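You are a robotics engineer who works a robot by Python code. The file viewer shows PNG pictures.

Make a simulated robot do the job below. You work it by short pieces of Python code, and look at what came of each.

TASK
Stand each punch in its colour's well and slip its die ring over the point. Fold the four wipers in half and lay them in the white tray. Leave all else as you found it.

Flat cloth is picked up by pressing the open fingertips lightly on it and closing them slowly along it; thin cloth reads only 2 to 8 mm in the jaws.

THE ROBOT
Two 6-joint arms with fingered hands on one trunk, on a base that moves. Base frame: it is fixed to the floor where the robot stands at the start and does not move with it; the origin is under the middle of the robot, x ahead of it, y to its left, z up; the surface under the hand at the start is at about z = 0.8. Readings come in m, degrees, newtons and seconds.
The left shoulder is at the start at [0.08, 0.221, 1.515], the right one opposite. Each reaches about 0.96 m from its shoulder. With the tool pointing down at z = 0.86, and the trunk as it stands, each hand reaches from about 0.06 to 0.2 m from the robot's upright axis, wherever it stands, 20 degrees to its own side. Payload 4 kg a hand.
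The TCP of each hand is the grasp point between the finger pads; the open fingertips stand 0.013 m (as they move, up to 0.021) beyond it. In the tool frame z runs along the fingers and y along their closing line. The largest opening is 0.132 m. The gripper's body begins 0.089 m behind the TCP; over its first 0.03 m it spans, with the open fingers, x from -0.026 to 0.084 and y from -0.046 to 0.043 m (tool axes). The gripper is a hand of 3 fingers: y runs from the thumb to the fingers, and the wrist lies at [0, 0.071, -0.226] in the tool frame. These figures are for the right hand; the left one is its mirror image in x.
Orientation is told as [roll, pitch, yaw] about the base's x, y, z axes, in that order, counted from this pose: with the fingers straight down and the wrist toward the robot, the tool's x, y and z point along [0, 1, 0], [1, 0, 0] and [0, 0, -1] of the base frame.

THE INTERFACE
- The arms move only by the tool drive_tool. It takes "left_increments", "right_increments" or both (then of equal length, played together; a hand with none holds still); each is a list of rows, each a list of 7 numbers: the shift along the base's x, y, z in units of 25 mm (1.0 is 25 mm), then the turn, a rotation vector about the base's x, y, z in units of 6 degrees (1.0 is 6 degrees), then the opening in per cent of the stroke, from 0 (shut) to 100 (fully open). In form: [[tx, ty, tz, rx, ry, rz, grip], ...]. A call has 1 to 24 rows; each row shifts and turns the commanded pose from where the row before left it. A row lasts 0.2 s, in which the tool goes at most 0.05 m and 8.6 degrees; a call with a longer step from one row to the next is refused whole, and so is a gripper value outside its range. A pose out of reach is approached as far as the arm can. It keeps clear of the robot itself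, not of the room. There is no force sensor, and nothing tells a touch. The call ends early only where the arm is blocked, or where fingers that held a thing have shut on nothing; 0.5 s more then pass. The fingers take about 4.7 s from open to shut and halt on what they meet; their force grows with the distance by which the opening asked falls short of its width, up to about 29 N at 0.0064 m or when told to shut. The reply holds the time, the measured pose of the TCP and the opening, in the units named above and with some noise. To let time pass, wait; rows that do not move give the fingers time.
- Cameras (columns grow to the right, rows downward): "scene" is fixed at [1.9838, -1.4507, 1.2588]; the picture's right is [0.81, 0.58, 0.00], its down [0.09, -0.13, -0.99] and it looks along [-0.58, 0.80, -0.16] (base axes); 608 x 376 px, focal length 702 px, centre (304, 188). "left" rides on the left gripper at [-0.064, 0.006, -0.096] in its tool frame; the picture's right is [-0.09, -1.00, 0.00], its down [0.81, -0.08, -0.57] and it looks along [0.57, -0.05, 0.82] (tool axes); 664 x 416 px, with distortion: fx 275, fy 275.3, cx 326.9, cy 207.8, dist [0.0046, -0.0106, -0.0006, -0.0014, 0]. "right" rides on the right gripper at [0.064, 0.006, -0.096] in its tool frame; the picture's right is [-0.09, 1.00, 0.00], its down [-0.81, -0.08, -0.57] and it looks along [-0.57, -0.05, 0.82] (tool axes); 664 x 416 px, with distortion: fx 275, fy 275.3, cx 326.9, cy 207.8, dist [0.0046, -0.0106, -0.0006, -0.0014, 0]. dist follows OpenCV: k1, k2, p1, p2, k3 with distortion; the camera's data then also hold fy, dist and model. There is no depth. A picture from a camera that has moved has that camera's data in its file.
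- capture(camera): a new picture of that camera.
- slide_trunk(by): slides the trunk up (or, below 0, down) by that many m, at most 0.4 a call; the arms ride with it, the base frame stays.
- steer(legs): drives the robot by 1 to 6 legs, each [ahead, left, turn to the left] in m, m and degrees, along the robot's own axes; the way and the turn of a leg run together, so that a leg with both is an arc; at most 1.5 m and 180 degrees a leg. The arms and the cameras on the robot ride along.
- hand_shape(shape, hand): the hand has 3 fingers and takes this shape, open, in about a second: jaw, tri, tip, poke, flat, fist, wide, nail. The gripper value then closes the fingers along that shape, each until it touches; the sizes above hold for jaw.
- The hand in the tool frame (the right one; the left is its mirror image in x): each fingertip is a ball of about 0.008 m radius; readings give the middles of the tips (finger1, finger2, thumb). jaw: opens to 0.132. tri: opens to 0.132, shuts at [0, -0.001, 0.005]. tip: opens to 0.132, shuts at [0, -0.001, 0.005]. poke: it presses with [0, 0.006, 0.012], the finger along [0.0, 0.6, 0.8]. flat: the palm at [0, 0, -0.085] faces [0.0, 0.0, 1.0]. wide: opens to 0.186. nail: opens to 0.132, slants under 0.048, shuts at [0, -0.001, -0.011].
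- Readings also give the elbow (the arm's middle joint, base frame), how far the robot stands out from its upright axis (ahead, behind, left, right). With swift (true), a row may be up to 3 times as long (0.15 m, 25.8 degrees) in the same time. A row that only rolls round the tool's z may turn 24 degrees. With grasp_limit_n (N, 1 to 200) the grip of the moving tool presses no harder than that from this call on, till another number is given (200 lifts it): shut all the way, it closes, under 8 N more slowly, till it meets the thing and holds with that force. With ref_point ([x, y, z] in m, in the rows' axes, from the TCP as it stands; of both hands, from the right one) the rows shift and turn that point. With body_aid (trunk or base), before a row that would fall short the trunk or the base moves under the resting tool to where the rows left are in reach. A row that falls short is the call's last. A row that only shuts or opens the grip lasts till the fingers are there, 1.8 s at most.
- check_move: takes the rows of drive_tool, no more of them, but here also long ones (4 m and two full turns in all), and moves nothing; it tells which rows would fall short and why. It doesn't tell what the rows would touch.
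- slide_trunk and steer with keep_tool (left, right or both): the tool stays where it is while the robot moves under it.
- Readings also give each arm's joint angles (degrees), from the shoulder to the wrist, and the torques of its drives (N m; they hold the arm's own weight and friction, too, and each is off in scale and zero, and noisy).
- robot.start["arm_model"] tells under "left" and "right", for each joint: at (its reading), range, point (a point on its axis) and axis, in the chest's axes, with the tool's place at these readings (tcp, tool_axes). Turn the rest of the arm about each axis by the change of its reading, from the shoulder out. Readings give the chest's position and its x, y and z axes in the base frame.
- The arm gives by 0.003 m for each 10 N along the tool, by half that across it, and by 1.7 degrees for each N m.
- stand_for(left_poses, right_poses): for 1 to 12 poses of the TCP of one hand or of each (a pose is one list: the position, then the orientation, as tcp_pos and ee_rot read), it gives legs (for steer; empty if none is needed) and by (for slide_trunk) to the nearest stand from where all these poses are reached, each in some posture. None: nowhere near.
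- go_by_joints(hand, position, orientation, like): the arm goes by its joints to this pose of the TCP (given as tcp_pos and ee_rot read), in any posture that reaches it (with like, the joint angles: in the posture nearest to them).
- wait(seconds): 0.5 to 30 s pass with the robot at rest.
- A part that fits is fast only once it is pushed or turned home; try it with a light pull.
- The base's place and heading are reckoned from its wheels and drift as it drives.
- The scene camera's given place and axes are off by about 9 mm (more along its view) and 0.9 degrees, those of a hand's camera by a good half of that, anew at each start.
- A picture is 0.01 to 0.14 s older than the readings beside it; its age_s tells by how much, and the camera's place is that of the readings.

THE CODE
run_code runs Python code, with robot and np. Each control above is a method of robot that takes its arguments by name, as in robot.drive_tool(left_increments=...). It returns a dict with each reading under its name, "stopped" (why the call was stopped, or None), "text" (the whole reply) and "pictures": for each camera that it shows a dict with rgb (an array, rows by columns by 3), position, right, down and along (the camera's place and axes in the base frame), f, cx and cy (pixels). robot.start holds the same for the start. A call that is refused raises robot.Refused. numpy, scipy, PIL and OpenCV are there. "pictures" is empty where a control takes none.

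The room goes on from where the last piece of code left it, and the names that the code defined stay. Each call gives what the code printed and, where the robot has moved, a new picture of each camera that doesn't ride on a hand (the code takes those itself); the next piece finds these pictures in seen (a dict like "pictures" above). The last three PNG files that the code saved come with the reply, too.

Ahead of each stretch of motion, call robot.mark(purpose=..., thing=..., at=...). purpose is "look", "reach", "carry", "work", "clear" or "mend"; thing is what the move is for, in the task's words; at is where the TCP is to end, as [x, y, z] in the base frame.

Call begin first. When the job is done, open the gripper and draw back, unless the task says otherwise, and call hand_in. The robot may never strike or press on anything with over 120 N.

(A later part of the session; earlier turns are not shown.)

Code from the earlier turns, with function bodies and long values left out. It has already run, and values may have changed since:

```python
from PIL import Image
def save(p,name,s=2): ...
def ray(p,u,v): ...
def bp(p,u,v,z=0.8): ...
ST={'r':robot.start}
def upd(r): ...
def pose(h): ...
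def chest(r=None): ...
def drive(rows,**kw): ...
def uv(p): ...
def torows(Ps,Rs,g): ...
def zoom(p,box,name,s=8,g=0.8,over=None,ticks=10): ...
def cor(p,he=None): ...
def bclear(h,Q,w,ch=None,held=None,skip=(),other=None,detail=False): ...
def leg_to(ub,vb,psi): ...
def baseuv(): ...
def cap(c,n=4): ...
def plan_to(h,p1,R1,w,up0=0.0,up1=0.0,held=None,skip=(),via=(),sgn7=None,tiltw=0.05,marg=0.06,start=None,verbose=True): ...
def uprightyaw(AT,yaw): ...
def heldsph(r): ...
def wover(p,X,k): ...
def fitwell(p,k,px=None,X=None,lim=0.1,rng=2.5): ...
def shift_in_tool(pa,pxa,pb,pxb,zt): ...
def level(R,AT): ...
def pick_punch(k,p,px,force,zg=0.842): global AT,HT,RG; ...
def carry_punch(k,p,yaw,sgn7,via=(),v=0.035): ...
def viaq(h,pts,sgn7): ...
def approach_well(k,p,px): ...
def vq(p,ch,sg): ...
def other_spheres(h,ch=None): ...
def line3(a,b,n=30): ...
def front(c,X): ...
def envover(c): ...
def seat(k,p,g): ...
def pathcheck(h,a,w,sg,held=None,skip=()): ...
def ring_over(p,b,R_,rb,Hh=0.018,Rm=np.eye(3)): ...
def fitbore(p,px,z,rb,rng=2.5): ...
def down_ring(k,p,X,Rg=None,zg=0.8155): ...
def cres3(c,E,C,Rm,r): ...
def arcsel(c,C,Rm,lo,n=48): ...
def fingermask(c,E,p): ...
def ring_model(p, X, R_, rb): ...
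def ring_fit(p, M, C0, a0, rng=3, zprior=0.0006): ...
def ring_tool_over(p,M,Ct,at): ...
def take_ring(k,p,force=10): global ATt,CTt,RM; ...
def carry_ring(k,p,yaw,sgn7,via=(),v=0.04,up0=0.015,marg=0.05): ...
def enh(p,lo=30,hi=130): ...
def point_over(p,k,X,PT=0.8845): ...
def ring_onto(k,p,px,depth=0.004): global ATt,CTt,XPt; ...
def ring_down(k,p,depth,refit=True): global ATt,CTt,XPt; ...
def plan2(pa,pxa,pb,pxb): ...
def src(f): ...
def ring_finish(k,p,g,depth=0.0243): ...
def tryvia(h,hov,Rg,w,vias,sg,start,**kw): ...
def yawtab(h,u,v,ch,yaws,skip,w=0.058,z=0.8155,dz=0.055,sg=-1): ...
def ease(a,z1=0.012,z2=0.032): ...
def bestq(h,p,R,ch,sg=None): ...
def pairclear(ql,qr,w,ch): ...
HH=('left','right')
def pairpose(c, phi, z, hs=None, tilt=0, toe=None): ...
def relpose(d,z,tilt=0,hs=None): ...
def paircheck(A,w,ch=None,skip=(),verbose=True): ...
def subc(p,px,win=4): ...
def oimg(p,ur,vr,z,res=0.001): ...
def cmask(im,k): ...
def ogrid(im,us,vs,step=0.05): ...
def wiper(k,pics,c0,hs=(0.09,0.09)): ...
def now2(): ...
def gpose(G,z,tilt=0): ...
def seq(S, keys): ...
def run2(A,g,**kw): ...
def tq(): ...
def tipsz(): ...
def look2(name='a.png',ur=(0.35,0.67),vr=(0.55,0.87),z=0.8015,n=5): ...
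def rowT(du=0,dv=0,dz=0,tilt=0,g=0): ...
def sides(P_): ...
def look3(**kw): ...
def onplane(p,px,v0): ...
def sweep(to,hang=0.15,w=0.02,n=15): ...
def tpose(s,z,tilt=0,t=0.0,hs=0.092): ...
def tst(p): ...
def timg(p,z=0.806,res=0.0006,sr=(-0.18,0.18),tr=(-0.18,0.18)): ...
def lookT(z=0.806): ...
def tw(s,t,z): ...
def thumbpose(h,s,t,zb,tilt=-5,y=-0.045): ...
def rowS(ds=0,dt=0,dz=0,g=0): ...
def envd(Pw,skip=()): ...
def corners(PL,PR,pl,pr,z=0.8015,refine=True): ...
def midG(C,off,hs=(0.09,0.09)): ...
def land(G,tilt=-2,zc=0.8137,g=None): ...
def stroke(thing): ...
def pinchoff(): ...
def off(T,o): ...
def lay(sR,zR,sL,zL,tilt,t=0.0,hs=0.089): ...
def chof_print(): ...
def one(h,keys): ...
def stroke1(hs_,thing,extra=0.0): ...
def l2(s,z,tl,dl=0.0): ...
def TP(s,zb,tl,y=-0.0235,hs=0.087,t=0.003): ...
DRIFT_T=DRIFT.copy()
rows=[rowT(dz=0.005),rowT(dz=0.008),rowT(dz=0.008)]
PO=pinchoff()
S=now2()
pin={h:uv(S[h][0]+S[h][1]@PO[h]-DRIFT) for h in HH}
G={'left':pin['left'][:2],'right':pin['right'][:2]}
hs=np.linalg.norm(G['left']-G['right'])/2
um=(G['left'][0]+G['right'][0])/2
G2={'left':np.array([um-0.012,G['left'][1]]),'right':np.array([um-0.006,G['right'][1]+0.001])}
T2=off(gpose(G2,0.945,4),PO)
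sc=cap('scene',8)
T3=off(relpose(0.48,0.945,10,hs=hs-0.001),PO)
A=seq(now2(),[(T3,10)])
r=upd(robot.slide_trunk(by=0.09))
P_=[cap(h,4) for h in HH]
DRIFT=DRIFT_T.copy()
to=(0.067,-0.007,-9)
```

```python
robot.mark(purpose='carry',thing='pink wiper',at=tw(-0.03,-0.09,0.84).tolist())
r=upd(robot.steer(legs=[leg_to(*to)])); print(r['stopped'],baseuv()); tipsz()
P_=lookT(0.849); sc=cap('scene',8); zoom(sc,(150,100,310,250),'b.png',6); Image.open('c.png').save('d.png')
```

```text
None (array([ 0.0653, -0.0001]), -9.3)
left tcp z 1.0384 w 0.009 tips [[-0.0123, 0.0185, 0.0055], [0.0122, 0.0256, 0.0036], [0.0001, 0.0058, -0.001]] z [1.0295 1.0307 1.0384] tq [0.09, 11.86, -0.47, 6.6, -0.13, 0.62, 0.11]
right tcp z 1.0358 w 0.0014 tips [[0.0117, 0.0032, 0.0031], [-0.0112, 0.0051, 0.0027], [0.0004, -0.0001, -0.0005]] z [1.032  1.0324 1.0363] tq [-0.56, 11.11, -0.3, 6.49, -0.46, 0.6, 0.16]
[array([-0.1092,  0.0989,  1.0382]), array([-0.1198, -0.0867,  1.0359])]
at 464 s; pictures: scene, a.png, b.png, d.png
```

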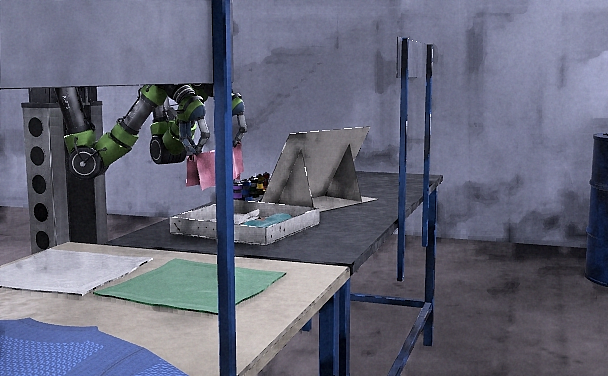

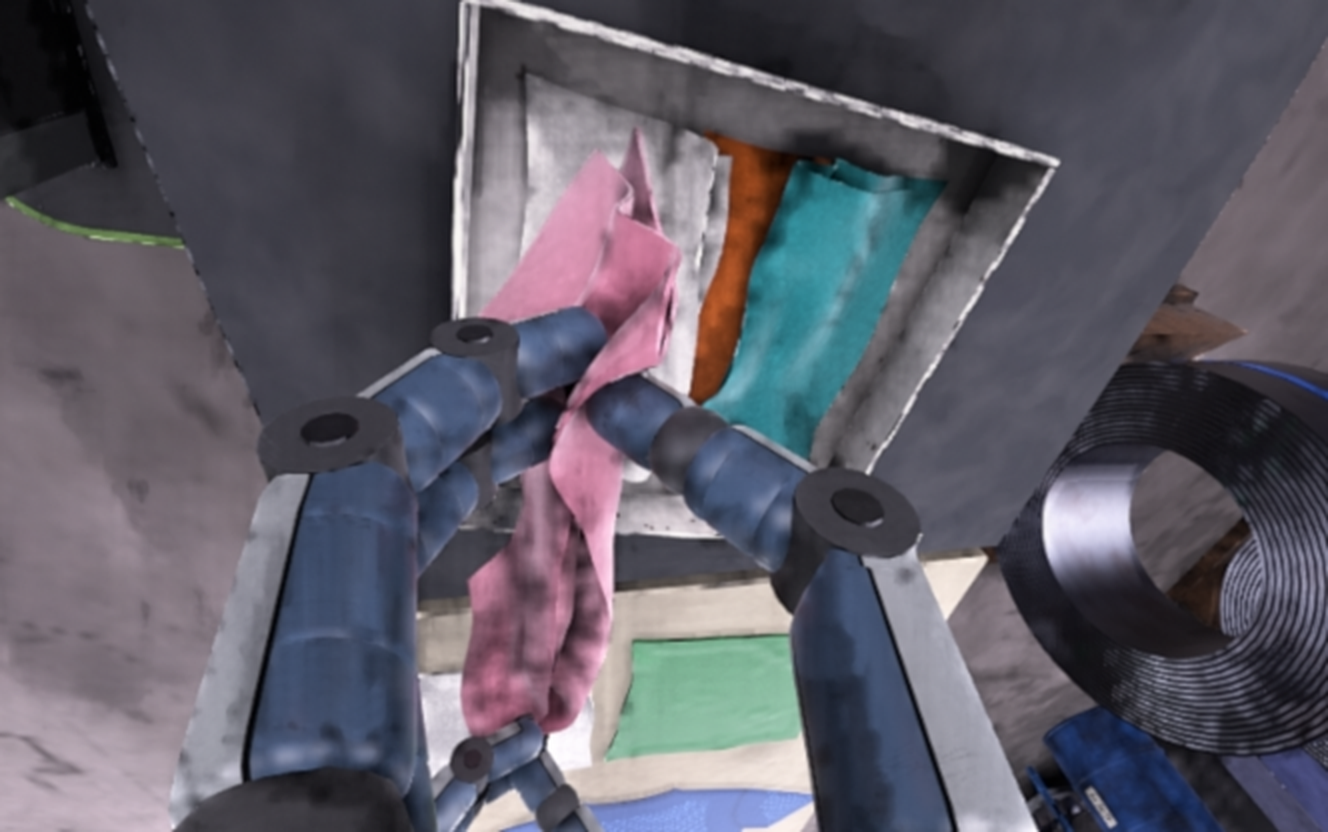

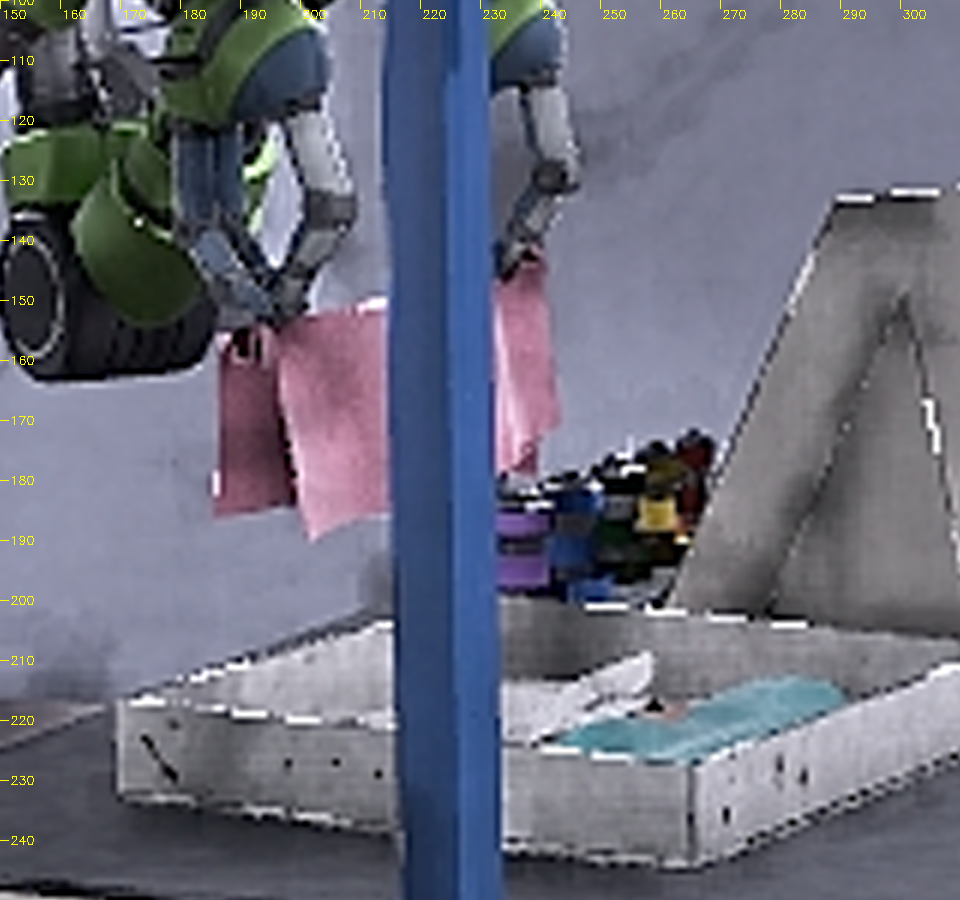

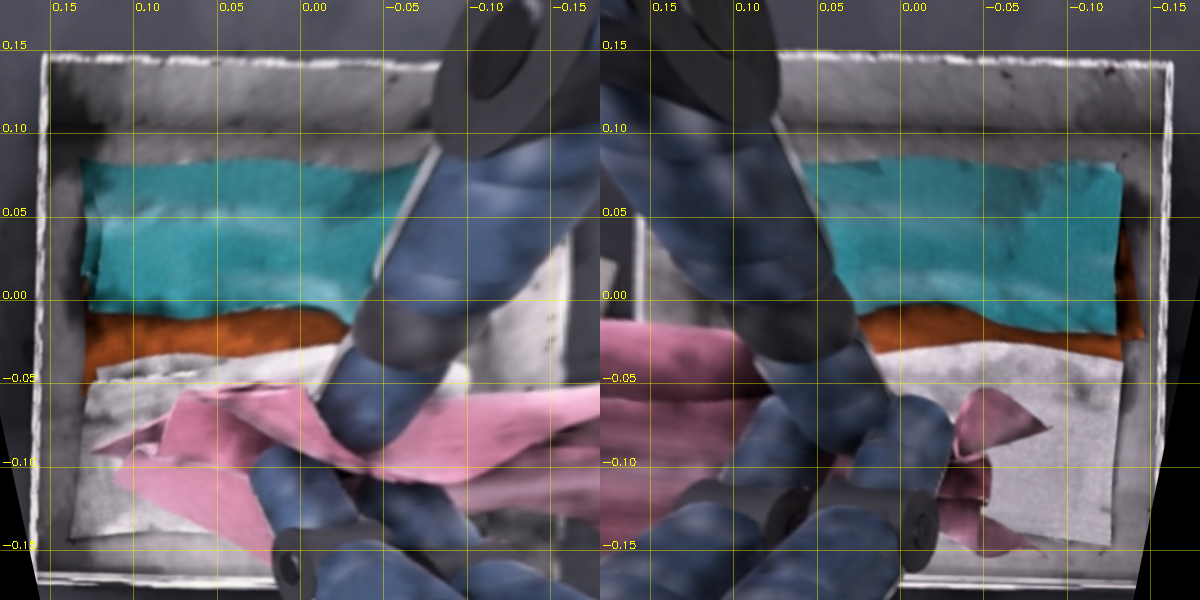

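```python
DRIFT=DRIFT+(tw(-0.013,-0.002,0)-tw(0,0,0))
PO=pinchoff(); kw=dict(t=0.001,hs=0.0912)
def l2(s,z,tl,ds=0.0): return lay(s,z,s+ds,z,tl,**kw)
K1=[(l2(-0.175,0.975,3),3),(l2(-0.198,0.945,0),2),(l2(-0.198,0.918,-1),2)]
K2=[(l2(-0.17,0.902,-7),2),(l2(-0.13,0.882,-16),3),(l2(-0.09,0.862,-24),3),(l2(-0.056,0.846,-28),3),(l2(-0.04,0.841,-28),1)]
A=seq(now2(),K1+K2); Q,pcs=paircheck(A,0.012)
for h in HH: print(h,[bclear(h,Q[h][i:i+1],0.012,None,detail=True)[0] for i in range(0,len(Q[h]),2)])
```

```text
19 rows {'pair': 0.052, 'left': ((0.015, 'table', 'tip'), 11.1, 5.9), 'right': ((0.02, 'table', 'tip'), 10.3, 5.7)}
left [(0.132, 'board', 'knuck'), (0.134, 'tray', 'tip'), (0.1, 'tray', 'tip'), (0.07, 'tray', 'tip'), (0.047, 'tray', 'tip'), (0.034, 'tray', 'tip'), (0.03, 'tray', 'tip'), (0.045, 'tray', 'tip'), (0.032, 'table', 'tip'), (0.02, 'table', 'tip')]
right [(0.176, 'tray', 'tip'), (0.133, 'tray', 'tip'), (0.1, 'tray', 'tip'), (0.073, 'tray', 'tip'), (0.048, 'tray', 'tip'), (0.035, 'tray', 'tip'), (0.027, 'tray', 'tip'), (0.037, 'tray', 'tip'), (0.037, 'table', 'tip'), (0.025, 'table', 'tip')]
at 464 s; pictures: none, as the robot has not moved
```

```python
robot.mark(purpose='carry',thing='pink wiper',at=K2[-1][0]['right'][0].tolist())
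run2(A,0); tipsz(); P_=lookT(0.813); Image.open('c.png').save('d.png')
```

```text
left tcp z 0.8337 w 0.009 tips [[-0.0123, 0.0185, 0.0055], [0.0122, 0.0256, 0.0036], [-0.0001, 0.0064, -0.0004]] z [0.8382 0.8417 0.837 ] tq [-0.04, 18.76, -0.74, 8.43, -0.18, -0.11, 0.13]
right tcp z 0.8381 w 0.0 tips [[0.0117, 0.0029, 0.0044], [-0.0112, 0.0051, 0.0027], [-0.0005, -0.002, -0.0004]] z [0.8362 0.8374 0.8375] tq [-0.7, 18.03, -0.56, 7.9, -0.2, -0.28, 0.22]
[array([-0.0264,  0.094 ,  0.8332]), array([-0.0367, -0.0899,  0.8383])]
at 469 s; pictures: scene, a.png, b.png, d.png
```

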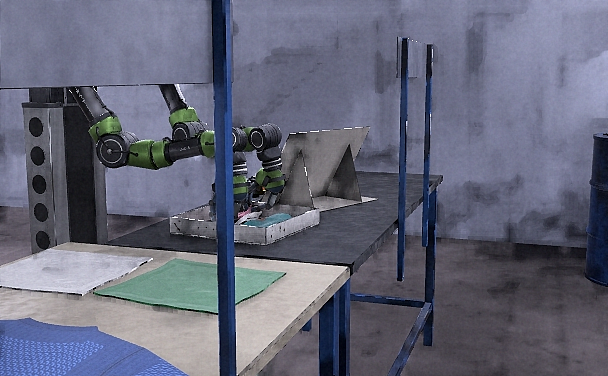

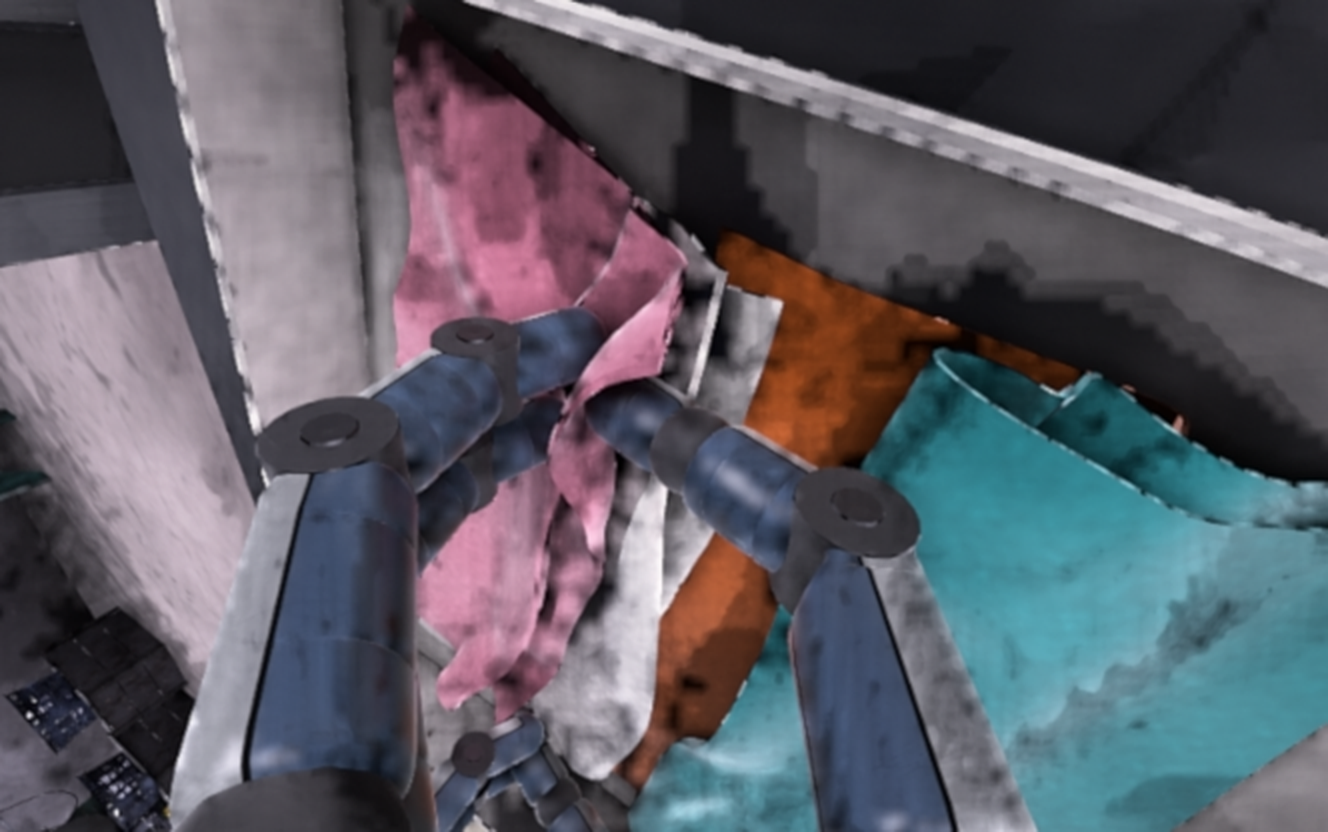

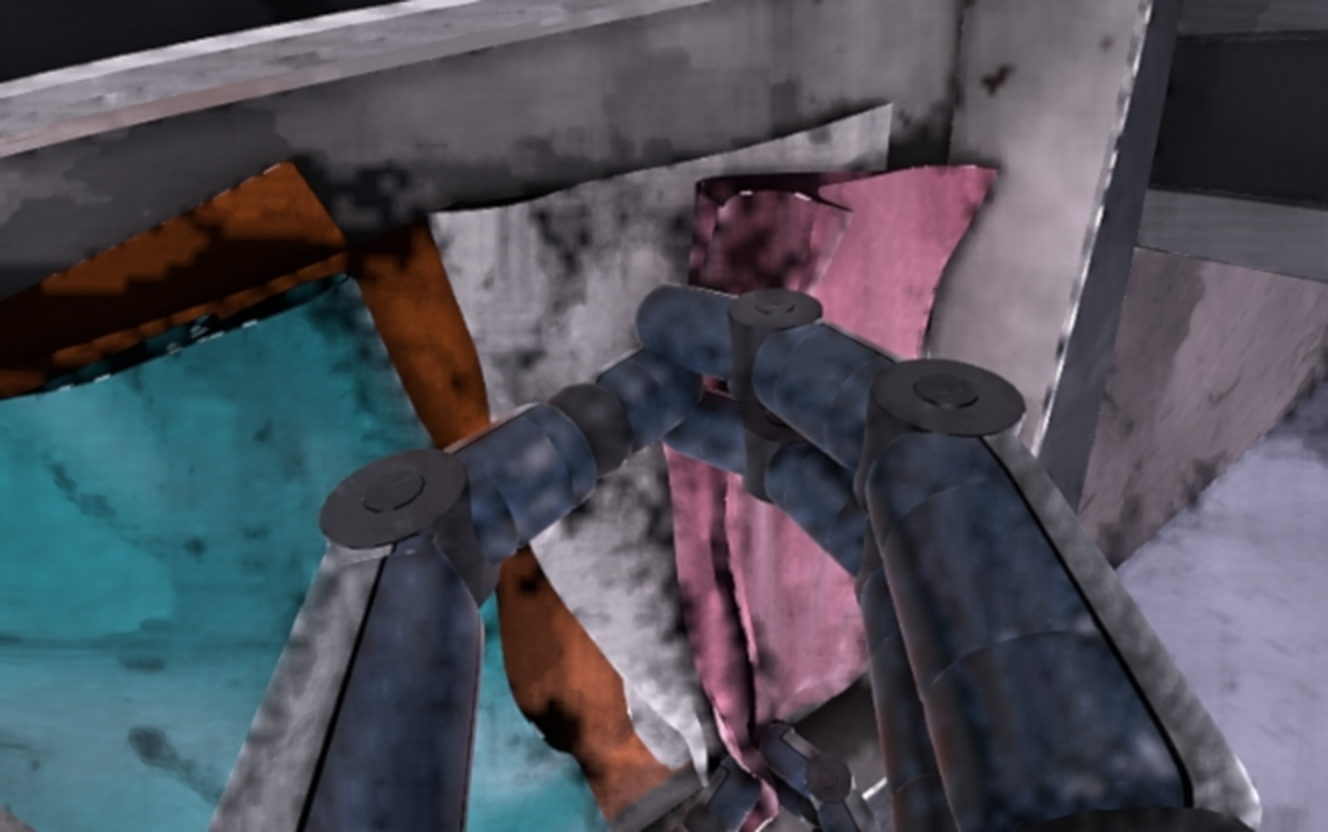

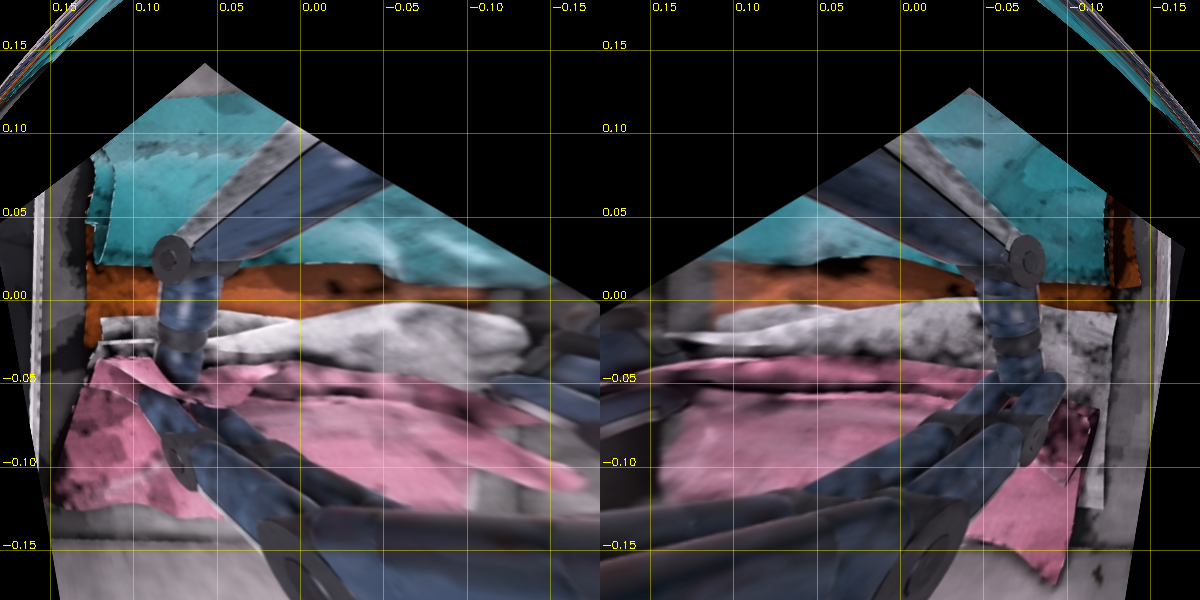

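```python
P_=[cap(h,8) for h in HH]
zoom(P_[0],(190,270,330,400),'a.png',8,g=0.7); zoom(P_[1],(310,60,520,260),'b.png',5,g=0.6); zoom(P_[1],(310,200,460,416),'c.png',5,g=0.7)
for h in HH:
    p_,R_=pose(h); print(h,[tst(p_+R_@np.array(t_)).round(4).tolist() for t_ in ST['r'][h+'_fingertips']])
```

```text
left [[-0.0459, 0.1035, 0.8382], [-0.0486, 0.0783, 0.8417], [-0.0312, 0.0929, 0.837]]
right [[-0.0445, -0.102, 0.8362], [-0.0432, -0.079, 0.8374], [-0.0367, -0.0905, 0.8375]]
at 469 s; pictures: a.png, b.png, c.png
```

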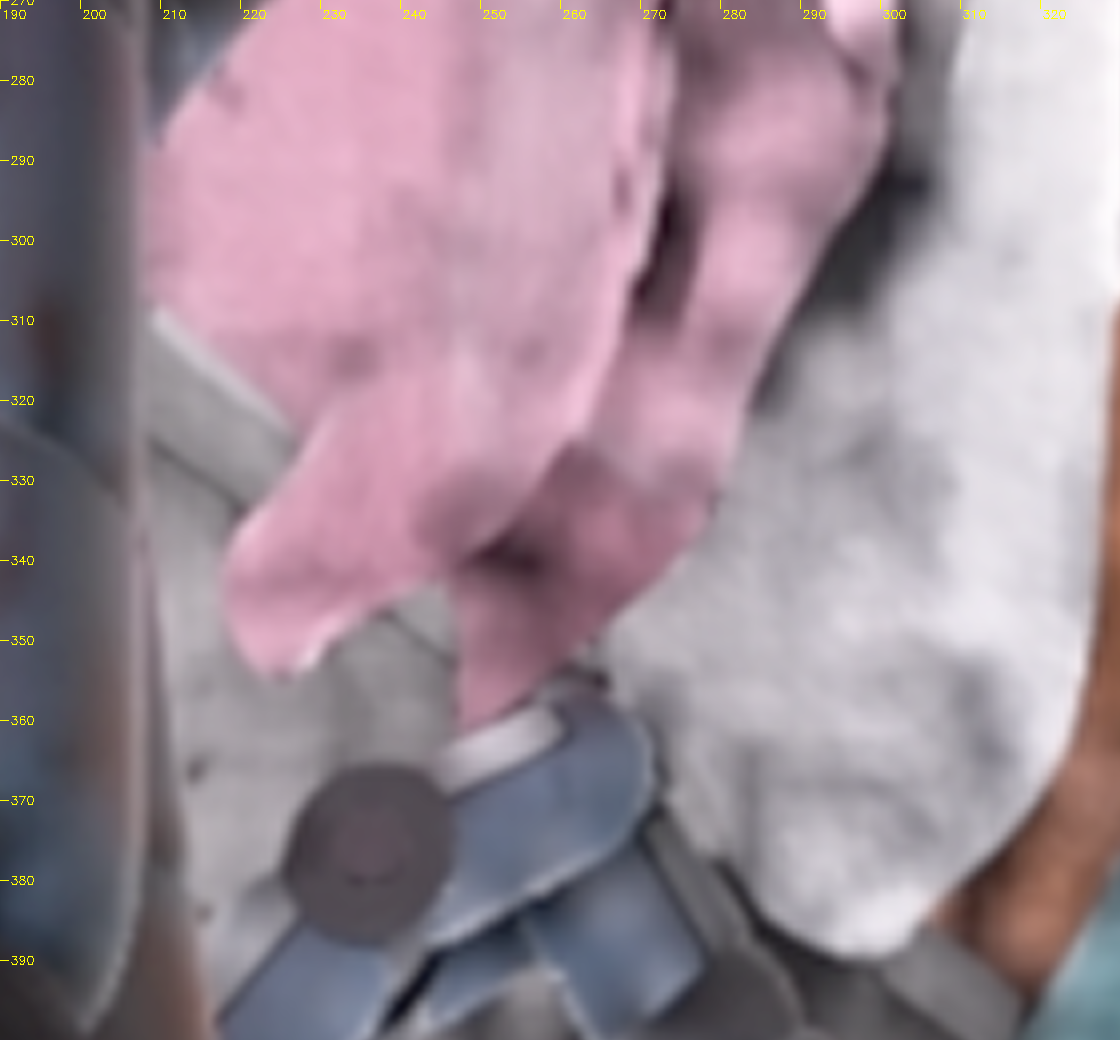

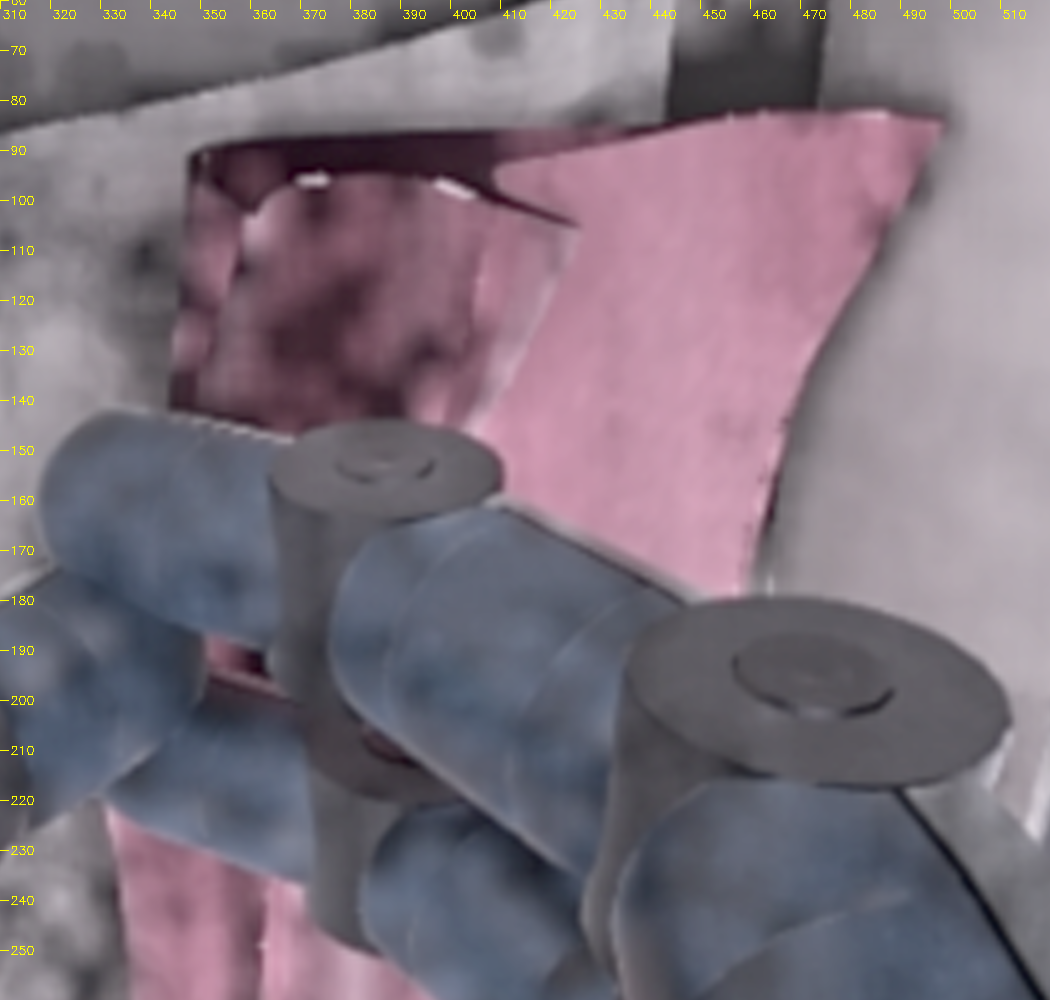

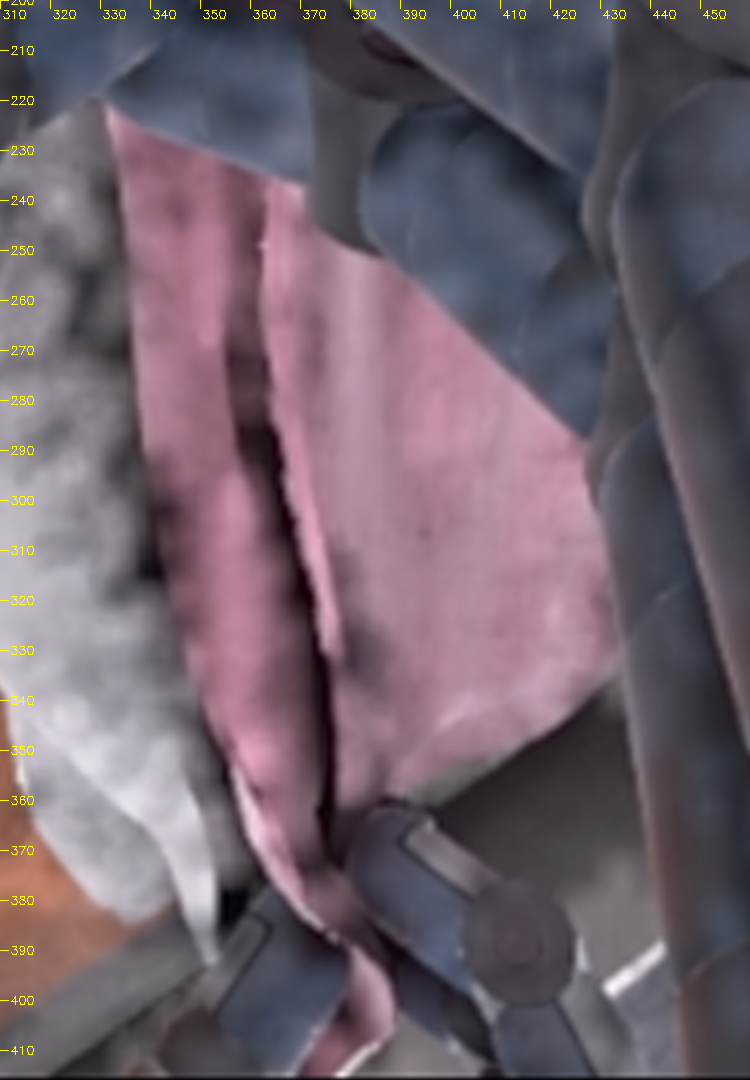

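```python
def rp(s,t,z,tl=0,h='right'): return {h:(tw(s,t,z),tpose(0,0.9,tl)[h][1])}
A=one('right',[(rp(-0.037,-0.09,0.852,-22),2),(rp(-0.075,-0.08,0.885,0),4)]); paircheck(A,0.05)
robot.mark(purpose='mend',thing='pink wiper',at=A['right'][0][-1].tolist())
drive({'right':torows(*A['right'],[15,25,35,45,45,45])}); tipsz(); P_=lookT(0.815); Image.open('c.png').save('d.png')
```

```text
6 rows {'pair': 0.051, 'left': ((0.005, 'table', 'tip'), 12.2, 0.0), 'right': ((0.01, 'table', 'tip'), 11.6, 8.0)}
left tcp z 0.8336 w 0.009 tips [[-0.0123, 0.0185, 0.0055], [0.0122, 0.0256, 0.0036], [-0.0001, 0.0064, -0.0004]] z [0.8381 0.8416 0.8369] tq [-0.34, 19.1, -0.48, 8.69, -0.15, -0.01, 0.08]
right tcp z 0.8853 w 0.0591 tips [[0.0123, 0.0366, 0.0053], [-0.0116, 0.0367, 0.0048], [0.0001, -0.0391, 0.0039]] z [0.8801 0.8805 0.8813] tq [-0.32, 11.07, -0.42, 7.61, -0.34, 0.28, 0.17]
[array([-0.0263,  0.094 ,  0.833 ]), array([-0.0751, -0.0801,  0.8855])]
at 471 s; pictures: scene, a.png, b.png, d.png
```

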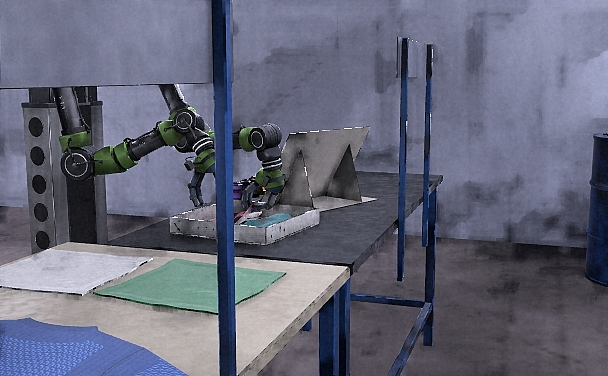

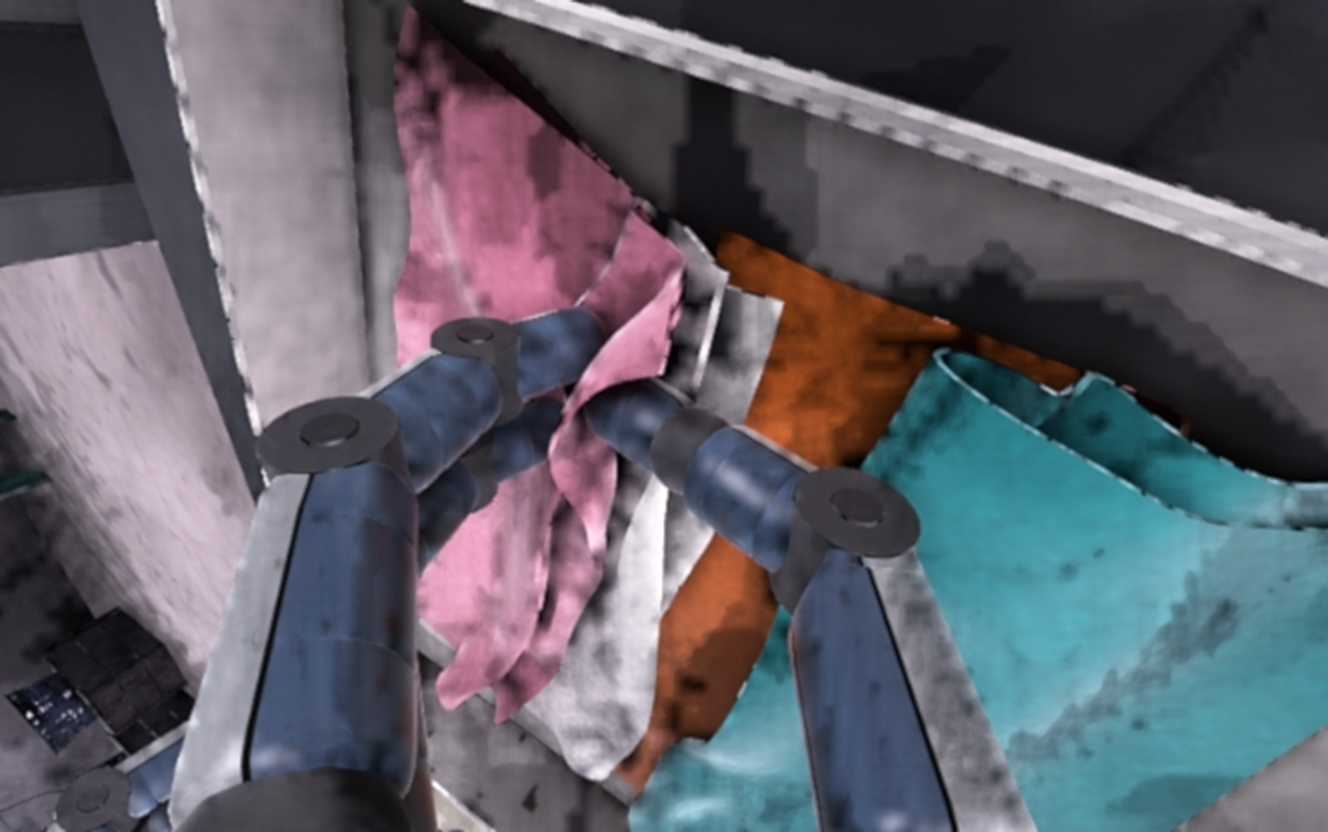

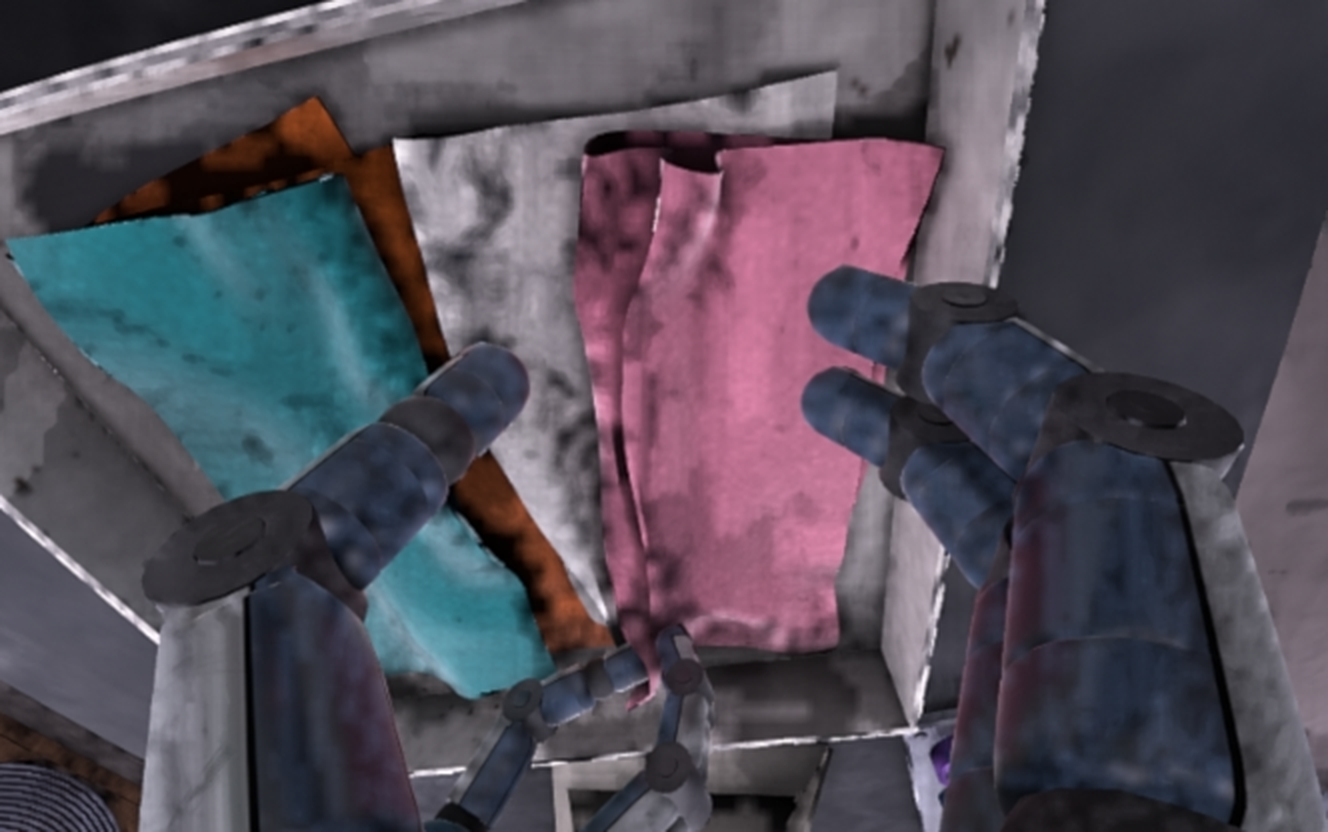

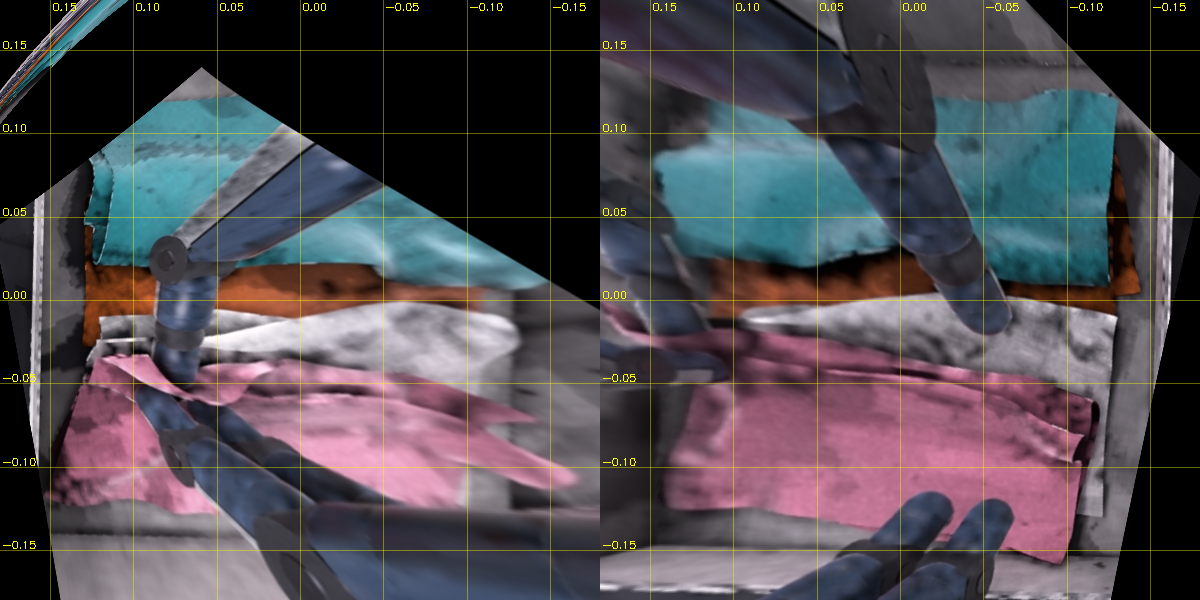

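```python
Pold=None
P2=[cap(h,10) for h in HH]
zoom(P2[1],(275,45,485,165),'a.png',6,g=0.55)
def tri(pl,pr,A_=P2[0],B_=P2[1]):
    a,b=cor(A_),cor(B_); r1=ray(a,*pl); r2=ray(b,*pr); o1=np.array(a['position']); o2=np.array(b['position'])
    x=np.linalg.lstsq(np.c_[r1,-r2],o2-o1,rcond=None)[0]; p1=o1+x[0]*r1; p2=o2+x[1]*r2; return tst((p1+p2)/2).round(4),round(float(np.linalg.norm(p1-p2)),4)
print('near pleat top',tri((225,354),(345,86)),tri((228,353),(331,81)),tri((218,342),(360,87)))
print('far pleat',tri((249,362),(293,76)),tri((249,362),(310,76)))
print('white fold R',tri((297,390),(197,70)))
for px in ((471,75),(293,76),(385,69)): print(px,[tst(bp(cor(P2[1]),*px,z)).round(3).tolist() for z in (0.81,0.82)])
```

```text
near pleat top (array([-0.0863, -0.1092,  0.8334]), 0.004) (array([-0.0825, -0.1115,  0.8306]), 0.0018) (array([-0.0959, -0.1057,  0.8302]), 0.0003)
far pleat (array([-0.0631, -0.1169,  0.824 ]), 0.0013) (array([-0.0675, -0.1162,  0.8236]), 0.0076)
white fold R (array([-0.0119, -0.1294,  0.8147]), 0.0032)
(471, 75) [[-0.161, -0.095, 0.81], [-0.156, -0.097, 0.82]]
(293, 76) [[-0.06, -0.115, 0.81], [-0.062, -0.117, 0.82]]
(385, 69) [[-0.112, -0.108, 0.81], [-0.111, -0.11, 0.82]]
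at 471 s; pictures: a.png
```

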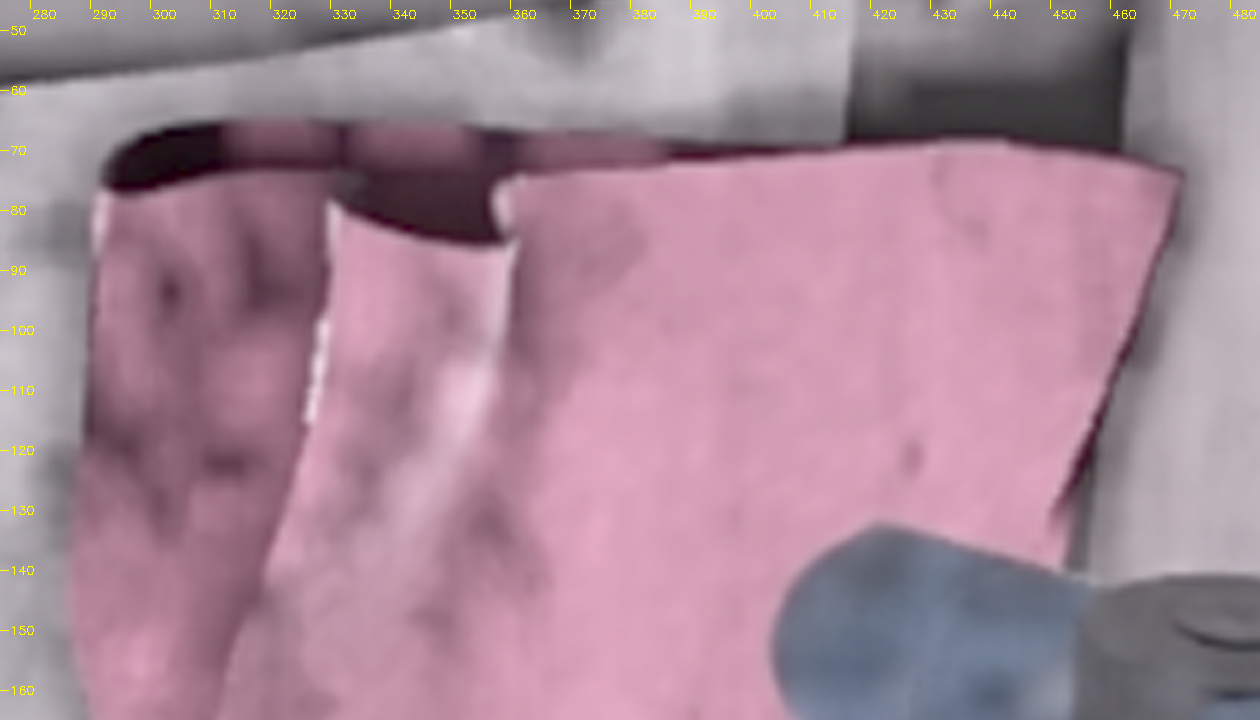

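```python
A=one('right',[(rp(-0.083,-0.091,0.85,-3),2),(rp(-0.085,-0.092,0.837,-3),1),(rp(-0.085,-0.092,0.8305,-3),1)]); Q,_=paircheck(A,0.032,skip=['table'])
print([bclear('right',Q['right'][i:i+1],0.032,None,skip=['table'],detail=True)[0] for i in range(len(Q['right']))])
for px in ((329,100),(358,105),(322,130),(350,130),(318,145),(313,165),(289,110),(287,150)):
    print(px,[tst(bp(cor(P2[1]),*px,z)).round(3).tolist() for z in (0.82,0.83)])
```

```text
4 rows {'pair': 0.101, 'left': ((0.041, 'tray', 'knuck'), 12.1, 0.0), 'right': ((0.023, 'tray', 'fing'), 17.5, 2.0)}
[(0.056, 'tray', 'fing'), (0.042, 'tray', 'fing'), (0.03, 'tray', 'fing'), (0.025, 'tray', 'fing'), (0.023, 'tray', 'fing')]
(329, 100) [[-0.078, -0.1, 0.82], [-0.079, -0.103, 0.83]]
(358, 105) [[-0.094, -0.094, 0.82], [-0.093, -0.097, 0.83]]
(322, 130) [[-0.071, -0.084, 0.82], [-0.072, -0.088, 0.83]]
(350, 130) [[-0.087, -0.081, 0.82], [-0.087, -0.084, 0.83]]
(318, 145) [[-0.066, -0.076, 0.82], [-0.067, -0.08, 0.83]]
(313, 165) [[-0.06, -0.063, 0.82], [-0.061, -0.068, 0.83]]
(289, 110) [[-0.055, -0.1, 0.82], [-0.056, -0.102, 0.83]]
(287, 150) [[-0.046, -0.076, 0.82], [-0.049, -0.08, 0.83]]
at 471 s; pictures: none, as the robot has not moved
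```

```python
robot.mark(purpose='mend',thing='pink wiper',at=A['right'][0][-1].tolist())
drive({'right':torows(*A['right'],[24]*4)}); tipsz(); P_=lookT(0.815); zoom(P_[0],(170,270,330,416),'d.png',7,g=0.7)
p_,R_=pose('right'); print([tst(p_+R_@np.array(t_)).round(4).tolist() for t_ in ST['r']['right_fingertips']])
```

```text
left tcp z 0.8337 w 0.009 tips [[-0.0123, 0.0185, 0.0055], [0.0122, 0.0256, 0.0036], [-0.0001, 0.0064, -0.0004]] z [0.8382 0.8417 0.837 ] tq [-0.14, 19.23, -0.6, 7.94, -0.16, -0.11, 0.11]
right tcp z 0.8303 w 0.0315 tips [[0.0121, 0.0214, 0.0049], [-0.0117, 0.0232, 0.0048], [0.0004, -0.0236, 0.0024]] z [0.8265 0.8266 0.8268] tq [-0.9, 10.68, -0.49, 7.69, -0.45, 0.43, 0.24]
[array([-0.0266,  0.0939,  0.8332]), array([-0.0851, -0.0919,  0.8305])]
[[-0.1099, -0.1022, 0.8265], [-0.1088, -0.0784, 0.8266], [-0.0638, -0.0961, 0.8268]]
at 472 s; pictures: scene, a.png, b.png, d.png
```

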